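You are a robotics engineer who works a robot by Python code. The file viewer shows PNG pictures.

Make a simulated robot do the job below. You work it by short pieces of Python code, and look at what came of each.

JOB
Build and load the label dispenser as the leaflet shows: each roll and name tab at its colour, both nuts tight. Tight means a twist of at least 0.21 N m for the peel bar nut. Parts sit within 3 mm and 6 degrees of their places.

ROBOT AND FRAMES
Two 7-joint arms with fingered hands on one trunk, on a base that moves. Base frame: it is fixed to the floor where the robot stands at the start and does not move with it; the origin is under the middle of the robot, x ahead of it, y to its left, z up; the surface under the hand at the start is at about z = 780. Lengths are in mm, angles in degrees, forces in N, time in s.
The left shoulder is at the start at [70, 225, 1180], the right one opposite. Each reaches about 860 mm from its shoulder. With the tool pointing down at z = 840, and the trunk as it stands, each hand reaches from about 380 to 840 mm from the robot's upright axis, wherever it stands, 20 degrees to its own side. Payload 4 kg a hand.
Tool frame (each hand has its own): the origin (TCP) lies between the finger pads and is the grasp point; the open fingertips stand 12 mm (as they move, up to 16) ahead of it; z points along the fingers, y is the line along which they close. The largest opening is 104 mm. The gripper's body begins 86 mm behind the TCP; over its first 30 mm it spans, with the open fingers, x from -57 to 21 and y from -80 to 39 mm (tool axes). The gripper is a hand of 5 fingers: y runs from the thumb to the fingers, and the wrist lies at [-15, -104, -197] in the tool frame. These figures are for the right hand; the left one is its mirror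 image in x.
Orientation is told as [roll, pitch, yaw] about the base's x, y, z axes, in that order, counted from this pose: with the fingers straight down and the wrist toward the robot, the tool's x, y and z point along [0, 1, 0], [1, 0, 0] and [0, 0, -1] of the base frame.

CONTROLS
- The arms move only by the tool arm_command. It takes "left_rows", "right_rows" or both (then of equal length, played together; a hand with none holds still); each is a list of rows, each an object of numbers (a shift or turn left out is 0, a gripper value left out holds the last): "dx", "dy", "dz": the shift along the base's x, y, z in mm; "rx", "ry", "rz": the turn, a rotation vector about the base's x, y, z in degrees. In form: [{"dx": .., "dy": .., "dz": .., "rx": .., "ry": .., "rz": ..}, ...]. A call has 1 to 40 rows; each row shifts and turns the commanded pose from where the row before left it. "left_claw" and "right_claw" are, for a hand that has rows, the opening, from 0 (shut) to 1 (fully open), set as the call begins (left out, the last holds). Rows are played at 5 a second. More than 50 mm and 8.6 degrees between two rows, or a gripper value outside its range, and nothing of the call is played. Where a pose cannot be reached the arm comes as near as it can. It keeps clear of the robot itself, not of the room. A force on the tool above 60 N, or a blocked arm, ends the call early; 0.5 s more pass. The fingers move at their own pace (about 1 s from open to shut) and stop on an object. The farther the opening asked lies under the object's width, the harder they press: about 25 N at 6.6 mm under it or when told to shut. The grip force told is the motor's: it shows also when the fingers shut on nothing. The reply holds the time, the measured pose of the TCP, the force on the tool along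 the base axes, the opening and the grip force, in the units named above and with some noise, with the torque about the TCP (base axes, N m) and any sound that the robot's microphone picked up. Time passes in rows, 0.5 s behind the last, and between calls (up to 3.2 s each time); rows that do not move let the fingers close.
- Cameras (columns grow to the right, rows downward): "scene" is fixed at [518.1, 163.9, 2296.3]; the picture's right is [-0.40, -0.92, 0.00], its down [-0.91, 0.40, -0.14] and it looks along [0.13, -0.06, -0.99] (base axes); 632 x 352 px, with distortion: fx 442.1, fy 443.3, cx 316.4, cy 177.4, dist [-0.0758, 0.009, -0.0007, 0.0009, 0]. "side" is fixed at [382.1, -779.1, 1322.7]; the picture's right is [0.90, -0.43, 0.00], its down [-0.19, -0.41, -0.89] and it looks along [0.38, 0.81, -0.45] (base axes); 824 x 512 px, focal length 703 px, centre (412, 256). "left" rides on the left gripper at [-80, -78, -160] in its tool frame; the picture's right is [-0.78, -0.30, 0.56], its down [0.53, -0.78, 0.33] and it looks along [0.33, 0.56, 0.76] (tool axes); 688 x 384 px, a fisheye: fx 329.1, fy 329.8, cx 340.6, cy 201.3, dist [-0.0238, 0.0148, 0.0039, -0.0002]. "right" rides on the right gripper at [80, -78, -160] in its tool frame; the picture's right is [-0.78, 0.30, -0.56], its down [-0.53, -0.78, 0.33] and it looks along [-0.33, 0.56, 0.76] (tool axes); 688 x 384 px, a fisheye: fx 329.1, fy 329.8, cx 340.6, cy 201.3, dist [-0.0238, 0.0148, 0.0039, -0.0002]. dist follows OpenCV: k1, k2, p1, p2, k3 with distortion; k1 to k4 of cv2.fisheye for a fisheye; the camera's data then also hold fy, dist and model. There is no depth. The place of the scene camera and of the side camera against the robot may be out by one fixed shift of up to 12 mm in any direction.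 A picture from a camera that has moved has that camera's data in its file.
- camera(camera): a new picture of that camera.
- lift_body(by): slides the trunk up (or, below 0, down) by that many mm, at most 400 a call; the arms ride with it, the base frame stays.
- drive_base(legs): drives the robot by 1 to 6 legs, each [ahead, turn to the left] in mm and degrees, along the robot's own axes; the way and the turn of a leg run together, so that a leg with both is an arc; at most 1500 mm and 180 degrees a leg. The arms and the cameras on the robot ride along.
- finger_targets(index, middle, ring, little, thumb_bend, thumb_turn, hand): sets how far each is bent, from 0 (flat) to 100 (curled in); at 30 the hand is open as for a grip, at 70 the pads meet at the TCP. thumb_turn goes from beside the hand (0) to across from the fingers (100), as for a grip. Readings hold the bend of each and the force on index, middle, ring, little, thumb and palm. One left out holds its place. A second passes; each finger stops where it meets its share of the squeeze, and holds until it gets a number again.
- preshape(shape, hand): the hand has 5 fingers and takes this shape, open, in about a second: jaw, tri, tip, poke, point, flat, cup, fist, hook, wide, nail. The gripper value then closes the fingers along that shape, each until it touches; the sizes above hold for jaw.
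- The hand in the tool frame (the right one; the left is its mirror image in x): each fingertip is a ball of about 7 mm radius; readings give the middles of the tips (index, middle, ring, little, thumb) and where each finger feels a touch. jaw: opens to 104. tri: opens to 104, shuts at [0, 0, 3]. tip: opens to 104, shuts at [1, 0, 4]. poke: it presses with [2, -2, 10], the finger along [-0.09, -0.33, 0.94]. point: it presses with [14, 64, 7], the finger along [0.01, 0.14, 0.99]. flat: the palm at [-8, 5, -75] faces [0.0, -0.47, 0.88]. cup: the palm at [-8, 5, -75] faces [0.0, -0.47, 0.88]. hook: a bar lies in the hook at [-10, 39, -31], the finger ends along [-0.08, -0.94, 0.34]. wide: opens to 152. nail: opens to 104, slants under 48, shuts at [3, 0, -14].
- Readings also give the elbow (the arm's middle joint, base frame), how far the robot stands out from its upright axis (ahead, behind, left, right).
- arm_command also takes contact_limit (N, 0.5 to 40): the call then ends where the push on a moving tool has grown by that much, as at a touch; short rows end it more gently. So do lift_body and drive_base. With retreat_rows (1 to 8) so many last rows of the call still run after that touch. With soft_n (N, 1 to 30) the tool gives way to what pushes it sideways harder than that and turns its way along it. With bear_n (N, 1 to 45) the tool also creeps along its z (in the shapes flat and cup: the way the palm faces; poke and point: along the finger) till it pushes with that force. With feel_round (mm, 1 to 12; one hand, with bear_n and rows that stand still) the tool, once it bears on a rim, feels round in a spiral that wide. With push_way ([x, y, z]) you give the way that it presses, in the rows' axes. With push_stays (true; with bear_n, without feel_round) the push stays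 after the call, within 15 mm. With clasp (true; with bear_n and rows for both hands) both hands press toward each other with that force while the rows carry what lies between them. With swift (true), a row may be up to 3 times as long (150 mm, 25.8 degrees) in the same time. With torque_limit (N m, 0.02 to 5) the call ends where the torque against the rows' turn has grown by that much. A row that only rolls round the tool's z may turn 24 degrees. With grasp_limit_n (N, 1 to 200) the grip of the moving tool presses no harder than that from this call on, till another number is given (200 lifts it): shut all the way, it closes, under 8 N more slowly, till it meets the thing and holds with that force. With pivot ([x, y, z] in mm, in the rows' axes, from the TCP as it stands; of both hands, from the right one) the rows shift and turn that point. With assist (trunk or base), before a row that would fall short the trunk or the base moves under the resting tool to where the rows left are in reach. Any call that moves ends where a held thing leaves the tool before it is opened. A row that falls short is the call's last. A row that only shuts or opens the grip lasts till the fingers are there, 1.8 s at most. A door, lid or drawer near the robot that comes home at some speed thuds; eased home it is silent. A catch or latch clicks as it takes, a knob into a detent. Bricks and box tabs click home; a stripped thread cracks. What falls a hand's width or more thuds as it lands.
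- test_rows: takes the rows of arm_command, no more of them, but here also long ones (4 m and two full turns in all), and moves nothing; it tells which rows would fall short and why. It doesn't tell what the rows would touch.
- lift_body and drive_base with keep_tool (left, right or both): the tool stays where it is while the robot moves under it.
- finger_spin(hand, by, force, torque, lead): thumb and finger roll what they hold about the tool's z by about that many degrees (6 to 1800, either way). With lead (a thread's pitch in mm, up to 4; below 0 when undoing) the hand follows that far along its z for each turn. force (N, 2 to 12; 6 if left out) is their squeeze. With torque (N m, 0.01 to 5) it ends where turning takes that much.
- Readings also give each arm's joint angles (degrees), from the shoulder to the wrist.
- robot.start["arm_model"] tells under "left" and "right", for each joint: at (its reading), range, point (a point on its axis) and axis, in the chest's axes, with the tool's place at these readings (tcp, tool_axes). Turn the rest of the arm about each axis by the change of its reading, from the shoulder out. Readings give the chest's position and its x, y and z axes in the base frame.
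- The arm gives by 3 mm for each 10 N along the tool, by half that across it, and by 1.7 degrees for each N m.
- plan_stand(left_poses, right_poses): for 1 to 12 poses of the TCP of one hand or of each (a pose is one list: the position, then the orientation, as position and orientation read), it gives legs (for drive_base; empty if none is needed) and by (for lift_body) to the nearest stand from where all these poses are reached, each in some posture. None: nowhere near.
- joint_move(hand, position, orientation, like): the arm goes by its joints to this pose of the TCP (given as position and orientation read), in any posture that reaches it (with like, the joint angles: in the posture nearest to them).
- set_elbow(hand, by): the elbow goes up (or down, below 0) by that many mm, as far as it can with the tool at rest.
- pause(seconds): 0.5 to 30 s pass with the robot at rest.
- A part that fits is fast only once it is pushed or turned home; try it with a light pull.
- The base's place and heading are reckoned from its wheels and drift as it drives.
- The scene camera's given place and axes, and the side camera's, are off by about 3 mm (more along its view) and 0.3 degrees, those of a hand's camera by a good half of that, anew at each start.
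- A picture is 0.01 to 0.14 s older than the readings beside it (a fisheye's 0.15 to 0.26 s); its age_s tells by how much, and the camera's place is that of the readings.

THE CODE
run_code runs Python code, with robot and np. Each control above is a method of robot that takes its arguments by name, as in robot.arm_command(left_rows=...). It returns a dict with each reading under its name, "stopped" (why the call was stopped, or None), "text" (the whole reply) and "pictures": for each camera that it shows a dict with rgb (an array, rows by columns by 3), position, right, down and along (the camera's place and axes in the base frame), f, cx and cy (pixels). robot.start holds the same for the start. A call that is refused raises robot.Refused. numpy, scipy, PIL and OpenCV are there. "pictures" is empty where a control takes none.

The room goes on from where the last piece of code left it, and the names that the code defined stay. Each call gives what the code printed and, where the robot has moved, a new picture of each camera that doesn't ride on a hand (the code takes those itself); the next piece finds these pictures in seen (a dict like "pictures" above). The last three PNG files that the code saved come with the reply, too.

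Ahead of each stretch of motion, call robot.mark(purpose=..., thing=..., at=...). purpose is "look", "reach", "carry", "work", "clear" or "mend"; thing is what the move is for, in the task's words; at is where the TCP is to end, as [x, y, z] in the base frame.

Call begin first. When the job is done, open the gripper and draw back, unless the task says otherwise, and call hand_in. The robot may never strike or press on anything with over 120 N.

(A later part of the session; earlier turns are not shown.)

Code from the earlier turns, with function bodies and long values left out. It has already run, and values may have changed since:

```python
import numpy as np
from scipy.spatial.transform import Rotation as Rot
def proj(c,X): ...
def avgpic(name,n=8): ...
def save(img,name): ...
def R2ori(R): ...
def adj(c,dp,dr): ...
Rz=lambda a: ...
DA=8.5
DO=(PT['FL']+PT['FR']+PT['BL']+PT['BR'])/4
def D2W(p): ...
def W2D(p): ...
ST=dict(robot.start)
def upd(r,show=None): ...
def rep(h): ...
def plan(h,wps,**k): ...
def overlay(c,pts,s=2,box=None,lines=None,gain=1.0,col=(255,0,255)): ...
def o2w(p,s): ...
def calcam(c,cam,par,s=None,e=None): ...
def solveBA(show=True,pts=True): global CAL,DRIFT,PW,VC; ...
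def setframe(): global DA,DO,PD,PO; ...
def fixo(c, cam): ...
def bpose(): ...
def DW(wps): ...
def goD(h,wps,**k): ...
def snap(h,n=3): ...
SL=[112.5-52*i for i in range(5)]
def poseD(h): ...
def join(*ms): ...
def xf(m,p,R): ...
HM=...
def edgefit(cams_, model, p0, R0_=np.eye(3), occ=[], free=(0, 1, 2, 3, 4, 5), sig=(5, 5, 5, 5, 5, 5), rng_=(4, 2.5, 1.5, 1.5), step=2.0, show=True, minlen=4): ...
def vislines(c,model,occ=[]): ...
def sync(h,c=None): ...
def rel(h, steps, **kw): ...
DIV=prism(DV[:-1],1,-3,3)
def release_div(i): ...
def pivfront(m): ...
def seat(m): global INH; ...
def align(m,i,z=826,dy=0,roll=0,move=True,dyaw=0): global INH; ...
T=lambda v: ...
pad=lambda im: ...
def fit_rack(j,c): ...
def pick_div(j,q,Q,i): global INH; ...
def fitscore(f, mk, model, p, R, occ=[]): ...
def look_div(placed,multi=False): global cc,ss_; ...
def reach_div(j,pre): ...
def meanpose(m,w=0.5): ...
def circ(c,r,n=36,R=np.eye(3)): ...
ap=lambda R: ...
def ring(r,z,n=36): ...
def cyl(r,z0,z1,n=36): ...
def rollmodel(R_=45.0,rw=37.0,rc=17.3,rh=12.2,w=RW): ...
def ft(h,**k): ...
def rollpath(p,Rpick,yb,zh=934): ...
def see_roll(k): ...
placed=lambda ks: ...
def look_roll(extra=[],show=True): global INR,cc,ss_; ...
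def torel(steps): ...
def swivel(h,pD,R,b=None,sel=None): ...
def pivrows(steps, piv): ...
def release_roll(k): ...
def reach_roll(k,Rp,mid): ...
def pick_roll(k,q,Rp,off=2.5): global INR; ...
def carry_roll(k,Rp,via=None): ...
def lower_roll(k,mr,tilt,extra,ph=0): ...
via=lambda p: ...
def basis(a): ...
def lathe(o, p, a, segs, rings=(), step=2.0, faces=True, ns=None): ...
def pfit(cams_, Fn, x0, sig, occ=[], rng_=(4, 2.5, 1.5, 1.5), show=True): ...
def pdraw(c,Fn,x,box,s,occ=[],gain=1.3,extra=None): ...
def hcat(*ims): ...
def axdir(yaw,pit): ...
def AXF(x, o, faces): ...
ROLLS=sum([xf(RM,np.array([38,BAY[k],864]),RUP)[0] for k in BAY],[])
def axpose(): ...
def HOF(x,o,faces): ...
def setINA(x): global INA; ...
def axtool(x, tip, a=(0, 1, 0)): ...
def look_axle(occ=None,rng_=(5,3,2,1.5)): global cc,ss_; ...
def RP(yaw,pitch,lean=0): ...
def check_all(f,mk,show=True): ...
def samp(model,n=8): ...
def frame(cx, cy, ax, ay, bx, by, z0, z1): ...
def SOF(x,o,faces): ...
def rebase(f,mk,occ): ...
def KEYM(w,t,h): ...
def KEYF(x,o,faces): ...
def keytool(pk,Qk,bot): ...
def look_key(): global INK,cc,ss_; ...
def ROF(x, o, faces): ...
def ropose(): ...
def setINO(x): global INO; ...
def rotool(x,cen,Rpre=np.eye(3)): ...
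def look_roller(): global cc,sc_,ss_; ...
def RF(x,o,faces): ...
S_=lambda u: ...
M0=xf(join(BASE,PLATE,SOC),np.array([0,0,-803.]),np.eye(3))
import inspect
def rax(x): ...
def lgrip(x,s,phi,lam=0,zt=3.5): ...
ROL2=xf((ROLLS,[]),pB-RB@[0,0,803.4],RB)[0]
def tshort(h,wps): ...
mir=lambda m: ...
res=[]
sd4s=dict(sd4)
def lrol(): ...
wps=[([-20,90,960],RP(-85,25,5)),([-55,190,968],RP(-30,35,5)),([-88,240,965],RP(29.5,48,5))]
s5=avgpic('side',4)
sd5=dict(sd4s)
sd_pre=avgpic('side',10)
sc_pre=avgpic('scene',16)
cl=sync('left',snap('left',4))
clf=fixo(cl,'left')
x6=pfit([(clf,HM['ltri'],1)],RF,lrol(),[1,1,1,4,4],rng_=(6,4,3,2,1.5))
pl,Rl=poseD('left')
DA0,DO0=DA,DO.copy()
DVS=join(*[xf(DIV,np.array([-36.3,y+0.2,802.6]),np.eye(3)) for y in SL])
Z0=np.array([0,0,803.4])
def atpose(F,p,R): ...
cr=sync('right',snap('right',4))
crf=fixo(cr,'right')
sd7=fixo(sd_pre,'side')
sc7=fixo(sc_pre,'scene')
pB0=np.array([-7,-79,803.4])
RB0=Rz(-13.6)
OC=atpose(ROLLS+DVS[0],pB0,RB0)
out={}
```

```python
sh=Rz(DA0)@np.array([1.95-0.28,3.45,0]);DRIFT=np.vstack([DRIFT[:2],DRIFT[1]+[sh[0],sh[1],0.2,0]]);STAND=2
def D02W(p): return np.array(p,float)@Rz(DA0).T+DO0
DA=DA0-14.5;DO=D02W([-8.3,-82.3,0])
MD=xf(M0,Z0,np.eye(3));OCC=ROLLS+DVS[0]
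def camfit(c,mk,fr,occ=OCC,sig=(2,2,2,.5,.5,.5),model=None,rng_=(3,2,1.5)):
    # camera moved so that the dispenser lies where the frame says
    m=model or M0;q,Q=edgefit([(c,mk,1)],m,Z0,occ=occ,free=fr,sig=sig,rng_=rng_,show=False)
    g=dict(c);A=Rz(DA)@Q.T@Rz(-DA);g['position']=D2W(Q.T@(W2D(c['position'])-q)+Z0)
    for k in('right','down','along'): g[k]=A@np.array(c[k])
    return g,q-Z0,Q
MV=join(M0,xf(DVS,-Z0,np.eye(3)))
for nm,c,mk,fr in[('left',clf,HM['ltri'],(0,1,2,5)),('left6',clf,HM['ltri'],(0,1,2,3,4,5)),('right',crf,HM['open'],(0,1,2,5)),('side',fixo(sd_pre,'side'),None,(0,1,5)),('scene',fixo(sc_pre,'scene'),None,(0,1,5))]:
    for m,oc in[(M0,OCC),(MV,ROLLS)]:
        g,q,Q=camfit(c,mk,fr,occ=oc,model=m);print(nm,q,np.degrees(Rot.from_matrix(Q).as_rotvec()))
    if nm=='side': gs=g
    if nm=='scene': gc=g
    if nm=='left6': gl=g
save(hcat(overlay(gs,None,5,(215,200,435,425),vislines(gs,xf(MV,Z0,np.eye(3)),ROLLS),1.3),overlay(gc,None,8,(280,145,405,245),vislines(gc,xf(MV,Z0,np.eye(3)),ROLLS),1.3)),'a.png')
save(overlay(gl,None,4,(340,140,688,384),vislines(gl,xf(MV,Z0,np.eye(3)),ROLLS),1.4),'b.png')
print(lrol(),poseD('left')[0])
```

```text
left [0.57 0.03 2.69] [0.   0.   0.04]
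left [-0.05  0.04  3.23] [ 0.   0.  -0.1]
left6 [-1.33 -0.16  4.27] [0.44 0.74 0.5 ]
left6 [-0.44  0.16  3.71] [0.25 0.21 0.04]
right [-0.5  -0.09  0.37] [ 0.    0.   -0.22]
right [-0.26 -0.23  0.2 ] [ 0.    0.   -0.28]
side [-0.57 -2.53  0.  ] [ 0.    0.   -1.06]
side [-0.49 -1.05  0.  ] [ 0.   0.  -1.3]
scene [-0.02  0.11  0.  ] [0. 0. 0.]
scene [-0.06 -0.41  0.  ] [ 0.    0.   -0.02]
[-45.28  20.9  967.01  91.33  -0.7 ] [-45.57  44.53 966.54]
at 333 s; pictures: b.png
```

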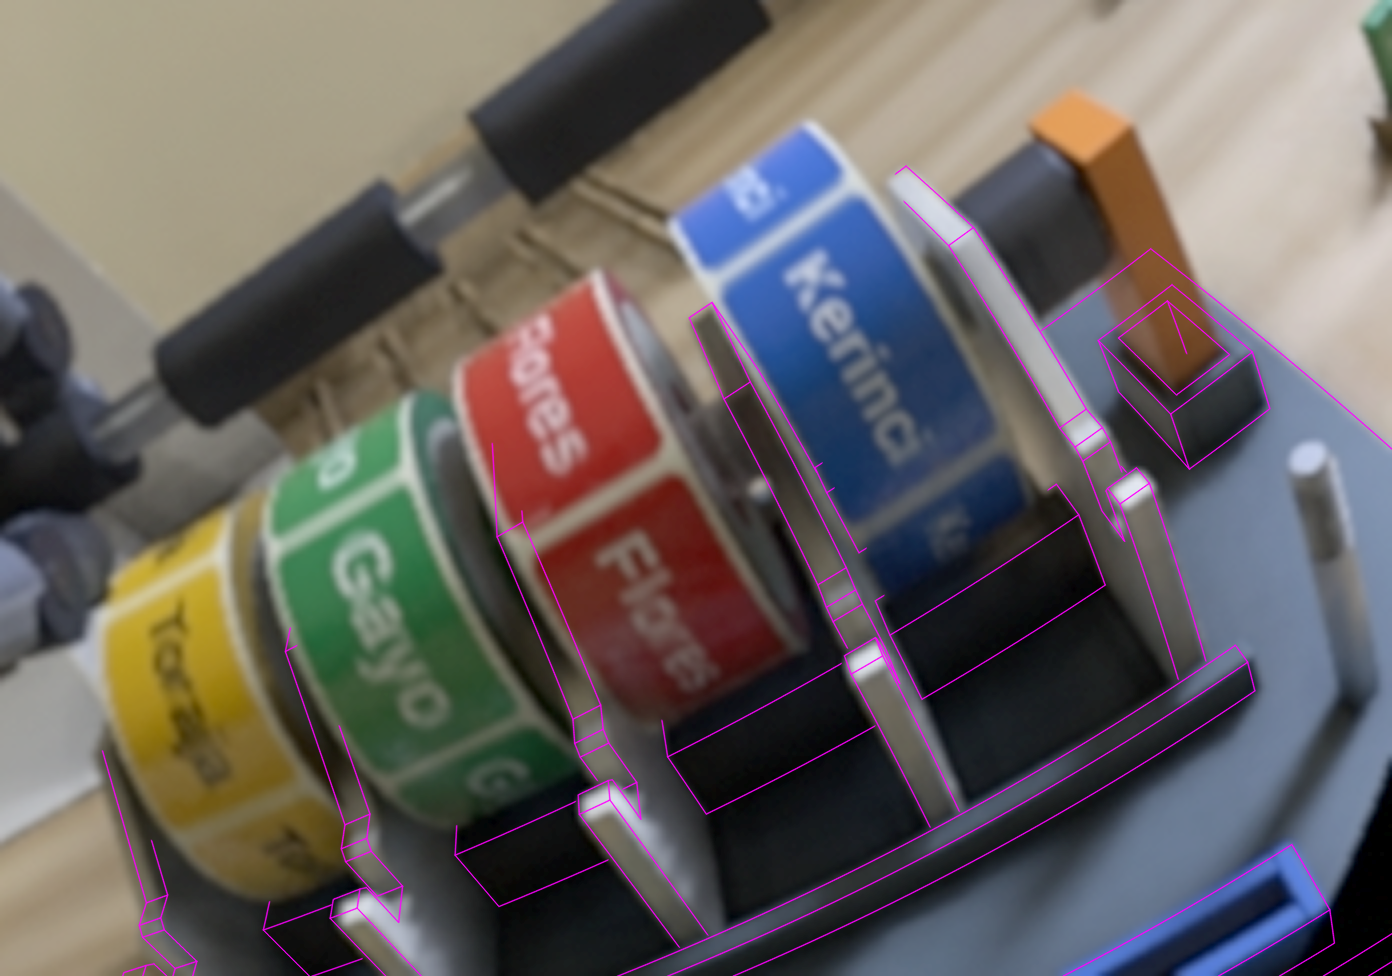

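```python
def ltool(x,cen,pitch=None):
    p,R=poseD('left');a=rax(x);dR=Rot.align_vectors([[0,1,0]],[a])[0].as_matrix()
    if pitch is not None:
        y=(dR@R)[:,1];dR=Rot.from_euler('y',-(pitch-np.degrees(np.arctan2(y[2],y[0]))),degrees=True).as_matrix()@dR
    return np.array(cen,float)+dR@(p-x[:3]),Rz(DA)@dR@R
x=lrol();pt,Rt=ltool(x,[-27,8.5,874],62);pm,Rm=ltool(x,[-33,9,905],60);print(pt,R2ori(Rz(-DA)@Rt))
wps=[(pm,Rm,25),(pt,Rt,12)]
pf,Rf=ltool(x,[-24,8.5,846],62)
print(robot.test_rows(left_rows=plan('left',DW(wps+[(pf,Rf,10)])))['text'].split('\n')[0])
def look_l(x0_=None,draw=True):
    global clf,gl,gs,gr
    cl=sync('left',snap('left',4));clf=fixo(cl,'left');x=lrol();F=RF(x,W2D(clf['position']),True)[2]
    c0=dict(clf);c0['position']=clf['position']-look_l.off@Rz(DA).T
    gl,q,Q=camfit(c0,HM['ltri'],(0,1,2,3,4,5),occ=ROLLS+F,model=MV,sig=(2,2,2,.2,.2,.2));print('left cam',q+look_l.off,np.degrees(Rot.from_matrix(Q).as_rotvec()))
    off=look_l.off.copy();T=lambda P:Q.T@(P-off-(q+Z0))+Z0
    xs=x.copy();xs[:3]=T(x[:3])
    s=fixo(avgpic('side',6),'side');s['position']=s['position']+Rz(DA)@look_l.soff
    gs,q2,Q2=camfit(s,None,(0,1),occ=ROLLS+F,model=MV);print('side cam',q2)
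    cr=fixo(sync('right',snap('right',3)),'right');gr,q3,Q3=camfit(cr,HM['open'],(0,1,2,5),occ=ROLLS+F,model=MV);print('right cam',q3)
    y=pfit([(gl,HM['ltri'],1),(gs,None,1),(gr,HM['open'],1)],RF,xs,[2,2,2,2,2],occ=OCC,rng_=(4,3,2,1.5));a=rax(y);print('pred',xs,'necks L',y[:3]+a*104,'R',y[:3]-a*104)
    ex=lambda c:vislines(c,DVS,ROLLS)
    if draw:
        save(pdraw(gl,RF,y,(230,70,688,384),4,occ=OCC,extra=ex(gl)),'a.png')
        save(hcat(pdraw(gs,RF,y,(225,215,365,385),6,occ=OCC,extra=ex(gs)),pdraw(gr,RF,y,(0,30,200,260),4.5,occ=OCC,extra=ex(gr))),'b.png')
    return y
look_l.off=np.array([0,0,3.2]);look_l.soff=np.array([0,1.5,0])
```

```text
[-26.71  32.13 873.89] [  6.01 -62.     0.57]
every row is in reach
at 333 s; pictures: scene, side
```

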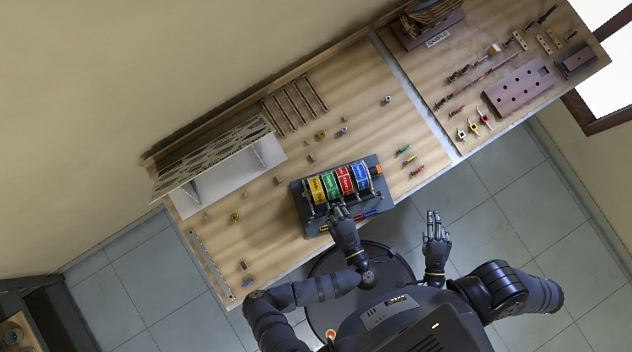

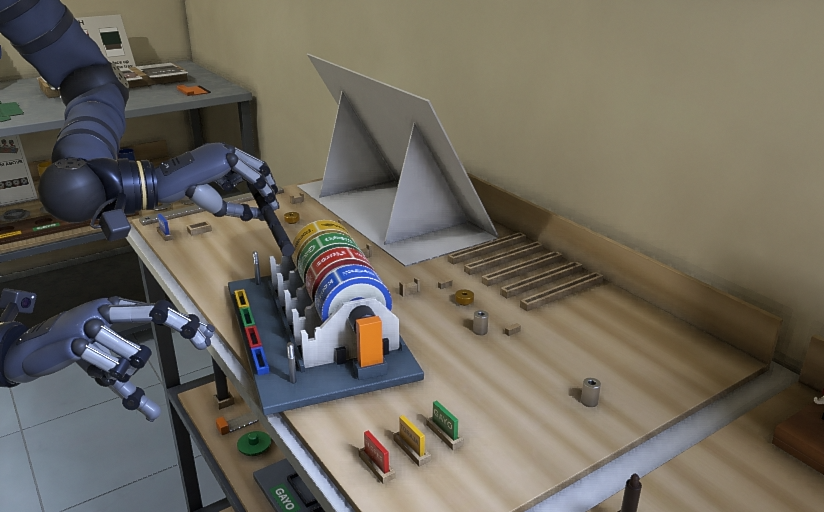

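```python
robot.mark(purpose='carry',thing='roller',at=[float(v) for v in D2W(pf)])
goD('left',wps,still=2);print(ST['left_fingertips']);y=look_l()
```

```text
t 335.3 left D [-28.99  30.46 873.4 ] ori [  6.   -61.7    0.64] F [-0.67 -0.37 -0.4 ] M [-0.03 -0.02 -0.01] w 5.8 gf 12.8 ff [4.4, 5.7, 0.0, 0.0, 10.3, 0.0] 
   q [20.6, 7.5, -101.5, 71.4, 103.8, 94.7, -64.8] elb [358.4, 325.6, 1038.0] stopped None
[[-8.8, 8.5, 4.9], [7.3, 9.4, 4.5], [25.2, -4.2, -66.2], [36.1, -4.7, -70.0], [-0.1, -11.3, 1.9]]
left cam [-0.7  -0.85  3.42] [ 0.35 -0.16  1.15]
side cam [-3.05 -0.19  0.  ]
right cam [ 1.57 -1.32  0.65]
pfit [-29.52   8.53 871.42  89.32  -0.5 ] n [134, 185, 105] mad 0.39
pred [-27.35   8.44 871.25  89.99  -0.1 ] necks L [-28.3  112.52 870.51] R [-30.75 -95.46 872.33]
at 335 s; pictures: scene, side, a.png, b.png
```

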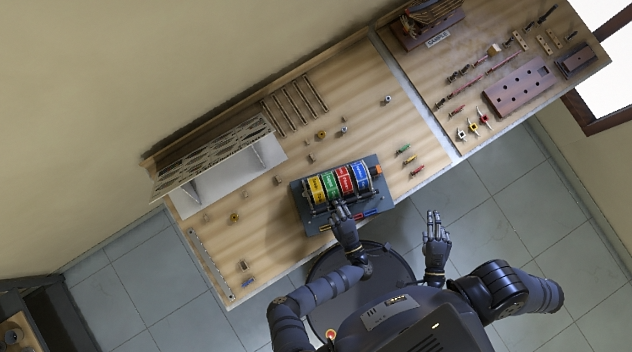

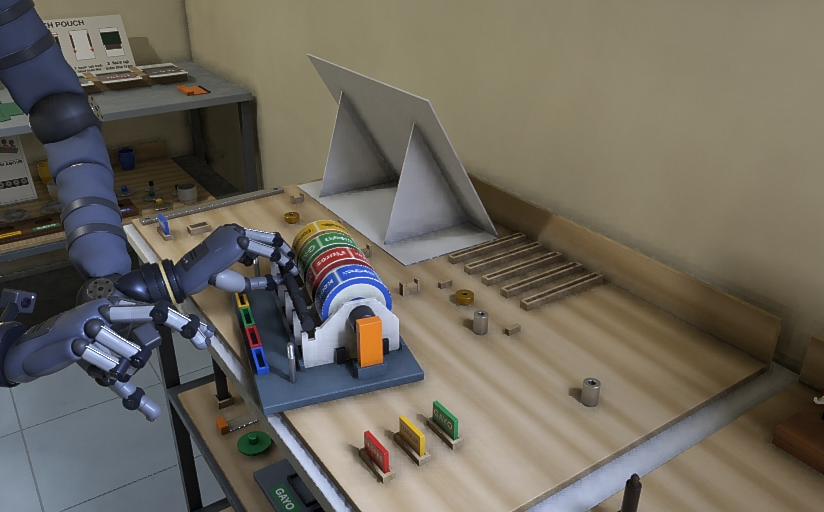

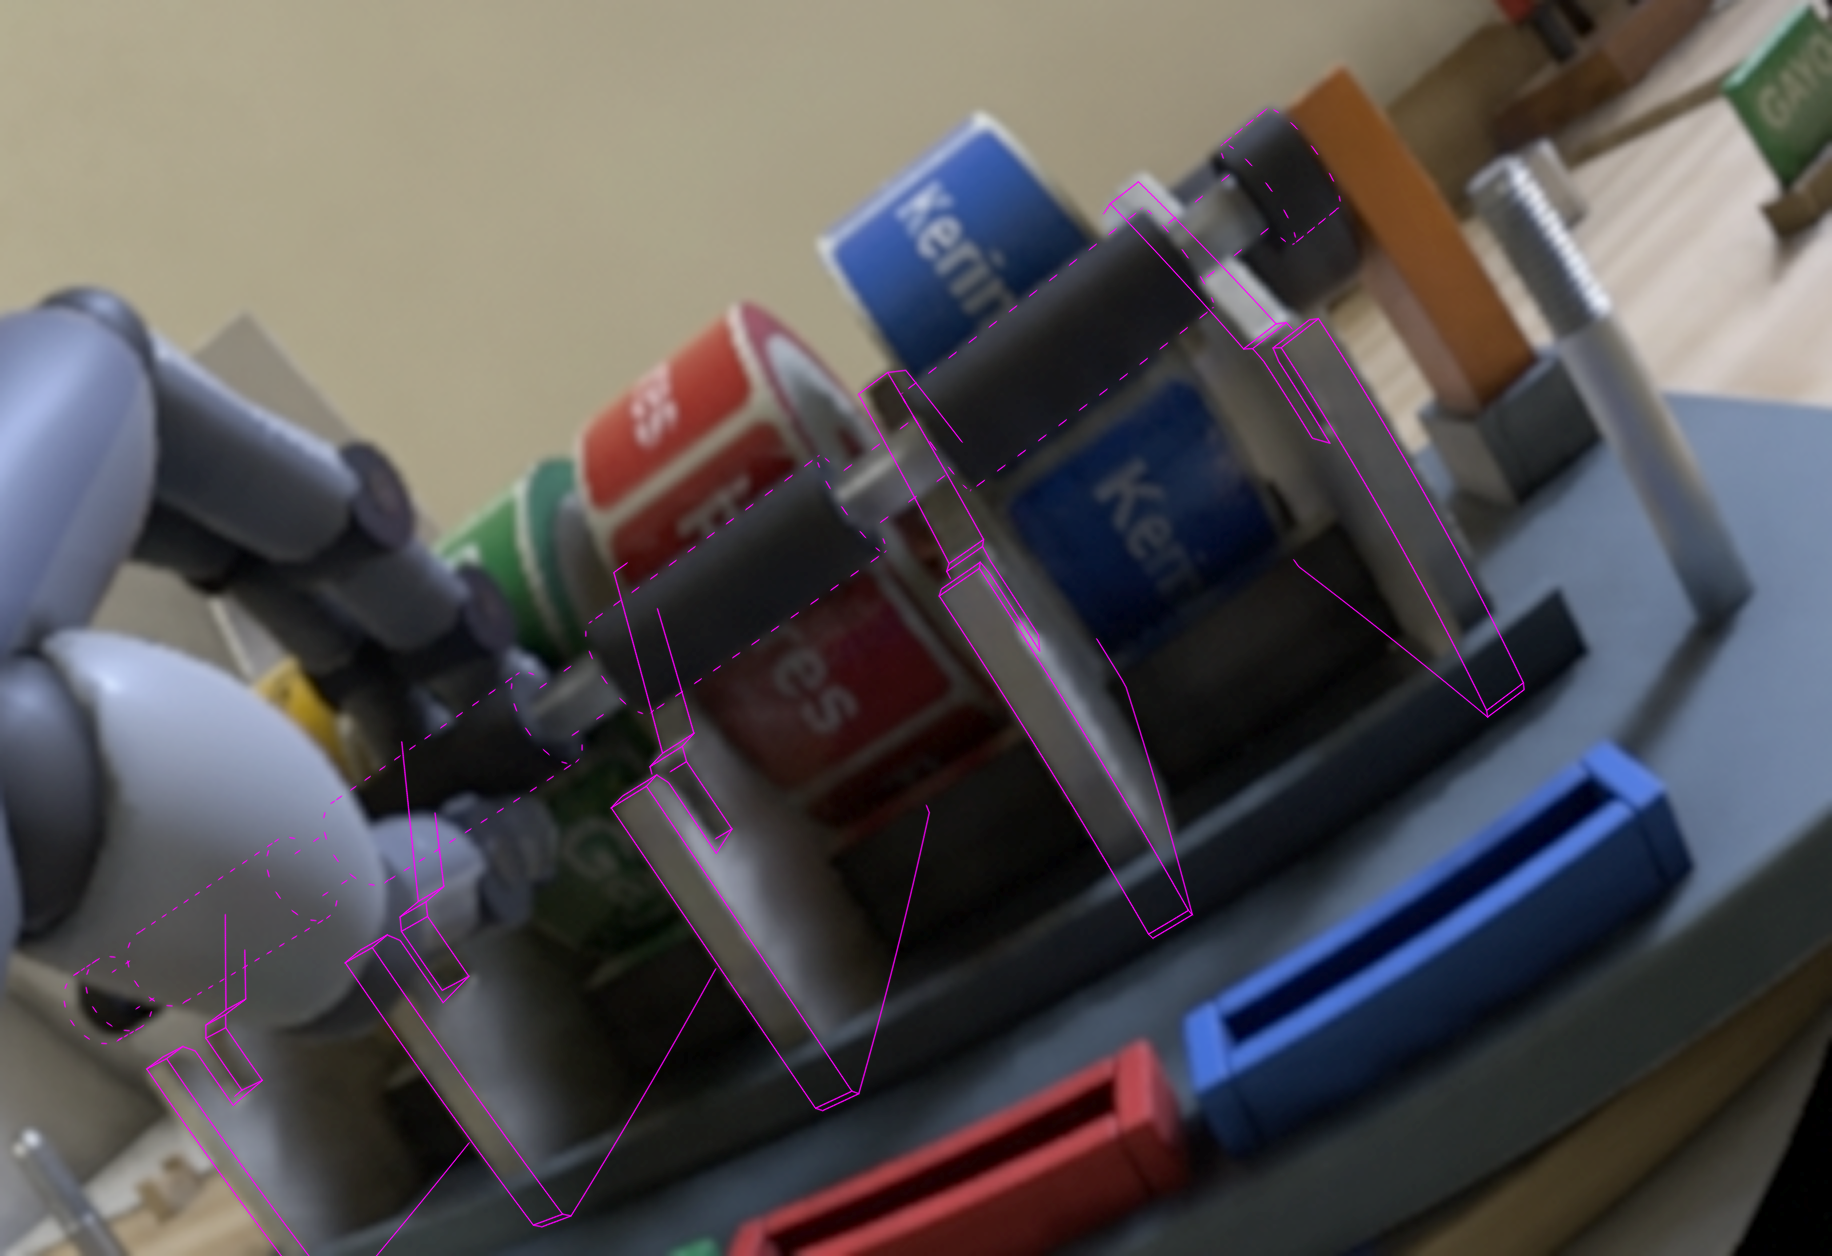

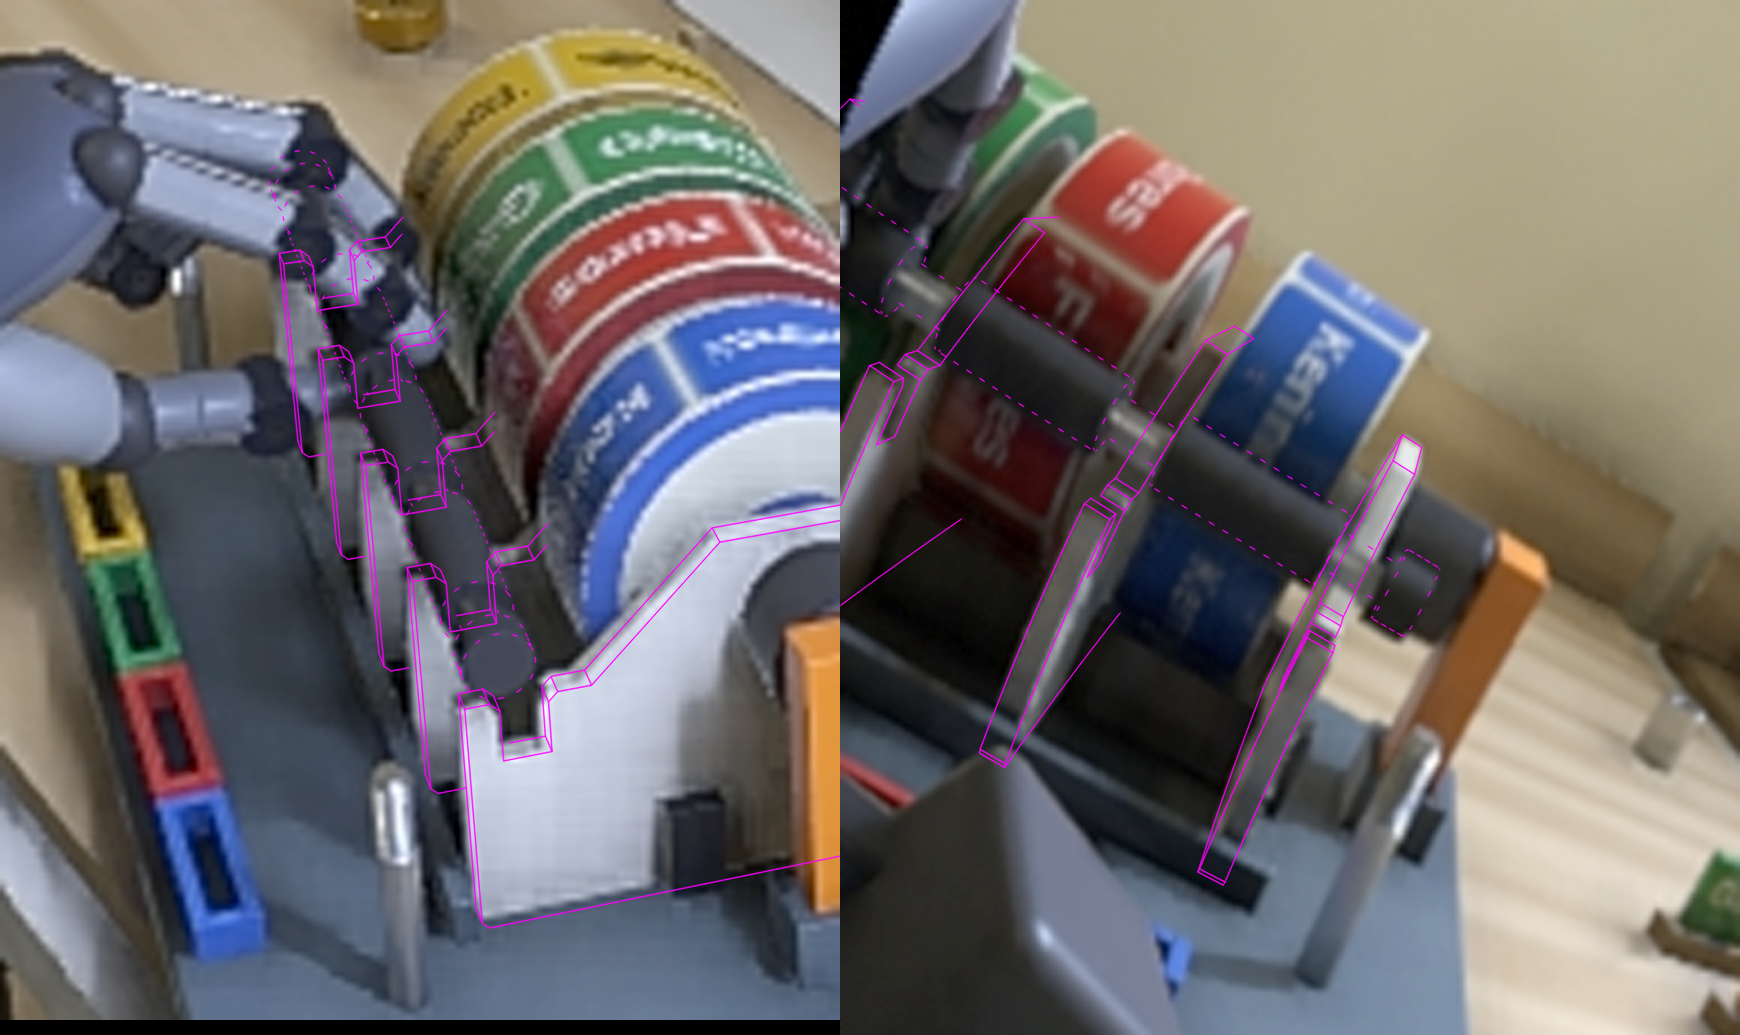

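```python
F=RF(y,W2D(clf['position']),True)[2]
s=fixo(sd_pre,'side')
sol=[]
for dx in(-3,-1.5,0,1.5,3):
  for dy in(-2,0,2,4):
    for yw in(-.5,.5):
        c=dict(s);A=Rz(-yw);c['position']=D2W(A@(W2D(s['position']))+[-dx,dy,0])
        for k in('right','down','along'): c[k]=A@np.array(s[k])
        g,q,Q=camfit(c,None,(0,1,5),occ=ROLLS,model=MV,rng_=(2,1.5,1.5))
        X=np.array([[-24,112,856],[-24,-95,856],[97,-157,803]]);sol.append(np.r_[W2D(g['position'])-W2D(s['position']),(proj(g,D2W(X))-proj(s,D2W(X))).ravel()])
sol=np.array(sol);u,n=np.unique((sol*2).round()/2,axis=0,return_counts=True)
for a_,b_ in zip(u,n): print(b_,a_)
```

```text
1 [-6.   3.  -0.   1.5  0.5  2.5  0.5  2.5  0. ]
1 [-5.   2.5  0.   1.5  0.5  2.5  0.5  2.5  0.5]
1 [-4.5  2.5  0.   1.5  0.5  2.5  0.5  2.5  0.5]
6 [-3.   2.   0.   1.5  0.5  2.   0.5  2.   0.5]
1 [-2.5  1.5  0.  -3.   0.5 -2.5  0.5 -2.   0. ]
2 [-2.5  2.   0.  -3.   1.  -2.5  1.  -2.   0.5]
1 [-2.5  2.   0.  -3.   1.  -2.   1.  -2.   0.5]
1 [-2.5  2.  -0.   1.5  0.5  2.   0.5  2.   0.5]
1 [-2.5  2.5  0.  -3.   1.  -2.   1.  -2.   0.5]
3 [-2.  -0.  -0.  -3.5  0.  -2.5 -0.  -2.5 -0.5]
2 [-2.  -0.   0.  -3.   0.  -2.5  0.  -2.5 -0.5]
1 [-2.   1.   0.  -3.   0.5 -2.5  0.5 -2.5  0. ]
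1 [-2.   1.5  0.   1.5  0.5  2.   0.5  2.   0.5]
1 [-2.   2.   0.  -3.   1.  -2.5  1.  -2.   0.5]
2 [-2.   2.   0.   1.5  0.5  2.   0.5  2.   0.5]
1 [-1.5 -0.5  0.  -3.   0.  -2.5 -0.  -2.5 -0.5]
1 [-1.5 -0.   0.  -3.   0.  -2.5  0.  -2.5 -0.5]
1 [-1.5  0.5  0.   1.5  0.   1.5  0.   1.5  0. ]
3 [-1.5  2.   0.   1.5  0.5  2.   0.5  2.   0.5]
1 [-1.   0.5  0.   1.5  0.   1.5  0.   1.5  0. ]
1 [-1.   2.   0.  -3.   1.  -2.5  1.  -2.   0.5]
1 [-0.5  0.5  0.   1.5 -0.   1.5  0.   1.5  0. ]
1 [-0.   1.5 -0.   1.5  0.5  1.5  0.5  1.5  0.5]
1 [17.  -1.   0.   1.5  0.  -1.5  1.  -1.5  2.5]
1 [17.  -1.   0.   1.5  0.5 -1.5  1.  -1.5  2.5]
1 [18.  -2.   0.   0.5  0.  -2.5  1.  -2.5  2. ]
1 [18.5 -2.  -0.   1.5 -0.  -2.   0.5 -2.   2. ]
1 [20.5 -4.   0.   1.  -0.5 -2.5 -0.  -3.   1.5]
at 335 s; pictures: none, as the robot has not moved
```

```python
def pert(c,d,yw):
    g=dict(c);A=Rz(yw);g['position']=D2W(A@W2D(c['position'])+d)
    for k in('right','down','along'): g[k]=A@np.array(c[k])
    return g
xl=pfit([(clf,HM['ltri'],1)],RF,lrol(),[1,1,1,2,2],rng_=(3,2,1.5));print('inhand pred',lrol())
cr=fixo(sync('right',snap('right',3)),'right')
LM=np.array([[0,170],[30,150],[120,150],[120,384],[0,384]])
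for nm,c,mk in[('left',clf,HM['ltri']),('right',cr,np.array([[0,262],[35,193],[100,262],[150,384],[0,384]]))]:
  for yw in(-.6,0,.6,1.2):
    for dx in(-1.5,1.5):
        q,Q=edgefit([(c,mk,1)],MV,Z0+[dx,0,3.2 if nm=='left' else 0],Rz(yw),occ=ROLLS+F,free=range(6),sig=(2,2,2,.5,.5,1),rng_=(3,2,1.5,1.5),show=False)
        print(nm,yw,dx,(q-Z0).round(2),np.degrees(Rot.from_matrix(Q).as_rotvec()).round(2),round(fitscore(c,mk,MV,q,Q,ROLLS+F),1))
        if nm=='left' and yw==0.6 and dx<0: qb,Qb=q,Q
a=Qb.T@rax(xl);c_=Qb.T@(xl[:3]-qb)+Z0;print('roller in dispenser frame',c_,c_+104*a,c_-104*a)
save(overlay(clf,None,4,(230,70,688,384),vislines(clf,xf(MV,qb,Qb),ROLLS+F),1.5),'a.png')
```

```text
pfit [-29.09   6.74 874.9   89.34  -0.17] n [142] mad 0.37
inhand pred [-28.39   6.62 874.65  89.99  -0.1 ]
left -0.6 -1.5 [-2.8  -0.51  4.57] [-0.32 -0.98 -0.79] 266.0
left -0.6 1.5 [-1.03 -2.15  3.39] [-0.17  0.19 -0.33] 379.2
left 0 -1.5 [-2.33 -2.03  3.66] [-0.05  0.39  0.15] 385.9
left 0 1.5 [-0.92 -1.    3.36] [ 0.33 -0.01  1.04] 363.7
left 0.6 -1.5 [-0.9  -0.97  3.34] [ 0.35 -0.    1.06] 363.2
left 0.6 1.5 [-0.87 -1.03  4.6 ] [0.15 0.46 1.04] 335.5
left 1.2 -1.5 [-0.88 -0.95  3.34] [ 0.35 -0.01  1.07] 363.6
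left 1.2 1.5 [-0.81 -0.96  4.6 ] [0.18 0.42 1.12] 335.3
right -0.6 -1.5 [-0.21 -1.18  1.76] [ 0.46 -0.04 -0.34] 215.7
right -0.6 1.5 [-0.12 -1.17  1.75] [ 0.46 -0.05 -0.35] 215.5
right 0 -1.5 [-0.23 -1.17  1.77] [ 0.46 -0.05 -0.33] 215.5
right 0 1.5 [-0.07 -1.18  1.73] [ 0.45 -0.04 -0.35] 215.5
right 0.6 -1.5 [-0.22 -1.17  1.78] [ 0.46 -0.04 -0.34] 215.3
right 0.6 1.5 [-0.13 -1.18  1.76] [ 0.46 -0.05 -0.34] 215.6
right 1.2 -1.5 [-0.19 -1.17  1.77] [ 0.46 -0.04 -0.34] 215.6
right 1.2 1.5 [-0.05 -1.18  1.72] [ 0.44 -0.05 -0.35] 215.6
roller in dispenser frame [-28.04   8.64 871.51] [-24.92 112.59 870.56] [-31.15 -95.31 872.45]
at 335 s; pictures: a.png
```

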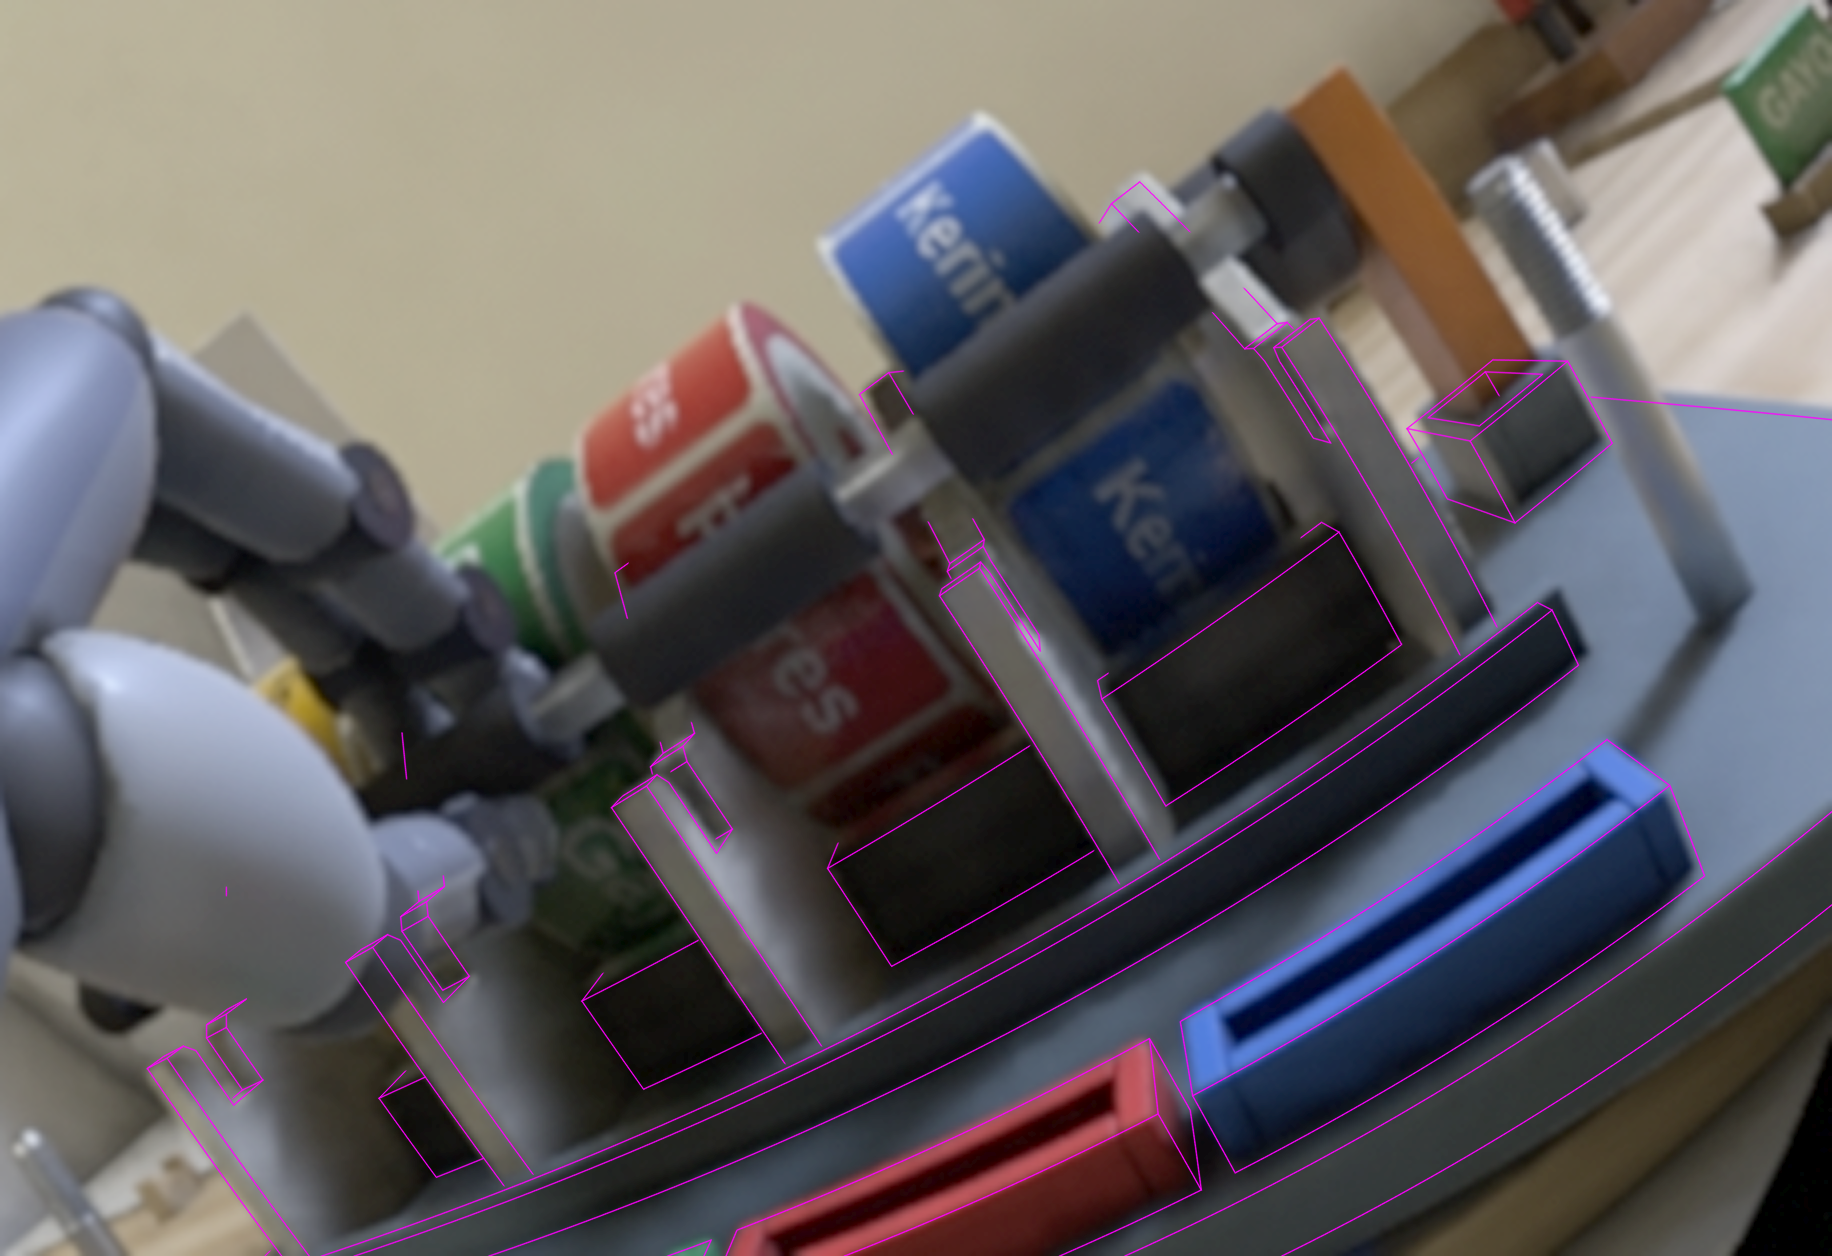

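```python
st=[(2.0,0,-3,0.1,0,0.5),(1.35,0,-4,0.1,0,0.4),(0,0,-4),(0,0,-4),(0,0,-3),(0,0,-3),(0,0,-2),(0,0,-1.5),(0,0,-1),(0,0,-1),(0,0,0),(0,0,0)]
p_h=poseD('left')[0]
r=rel('left',st,contact_limit=3);print(ST['left_fingertips'],ST.get('left_mean force'))
look_l.off=np.array([-1.5,-2.1,3.5]);look_l.soff=np.array([1.5,0,0])
y=look_l();print(poseD('left')[0]-p_h)
```

```text
t 337.9 left D [-23.59  30.79 846.8 ] ori [  7.1  -62.     0.54] F [-0.31 -0.93  1.6 ] M [0.03 0.02 0.  ] w 4.8 gf 12.9 ff [4.6, 6.6, 0.0, 0.0, 9.8, 0.0] 
   q [19.0, 4.1, -100.6, 62.3, 103.2, 93.9, -60.1] elb [347.2, 309.6, 1035.8] stopped None
[[-8.8, 8.5, 4.9], [8.0, 8.6, 4.5], [25.2, -4.2, -66.2], [36.1, -4.7, -70.0], [-1.3, -11.1, 1.5]] [-0.19, -0.3, 1.38]
left cam [-2.36 -1.46  4.6 ] [ 0.38 -0.34  0.13]
side cam [-1.97 -1.13  0.  ]
right cam [-0.48 -1.26  0.09]
pfit [-23.33   8.88 845.3   89.39  -0.44] n [121, 121, 89] mad 0.44
pred [-22.9    9.12 844.28  90.95   0.49] necks L [-22.23 112.87 844.51] R [-24.43 -95.12 846.1 ]
[  2.47   0.72 -25.61]
at 338 s; pictures: scene, side, a.png, b.png
```

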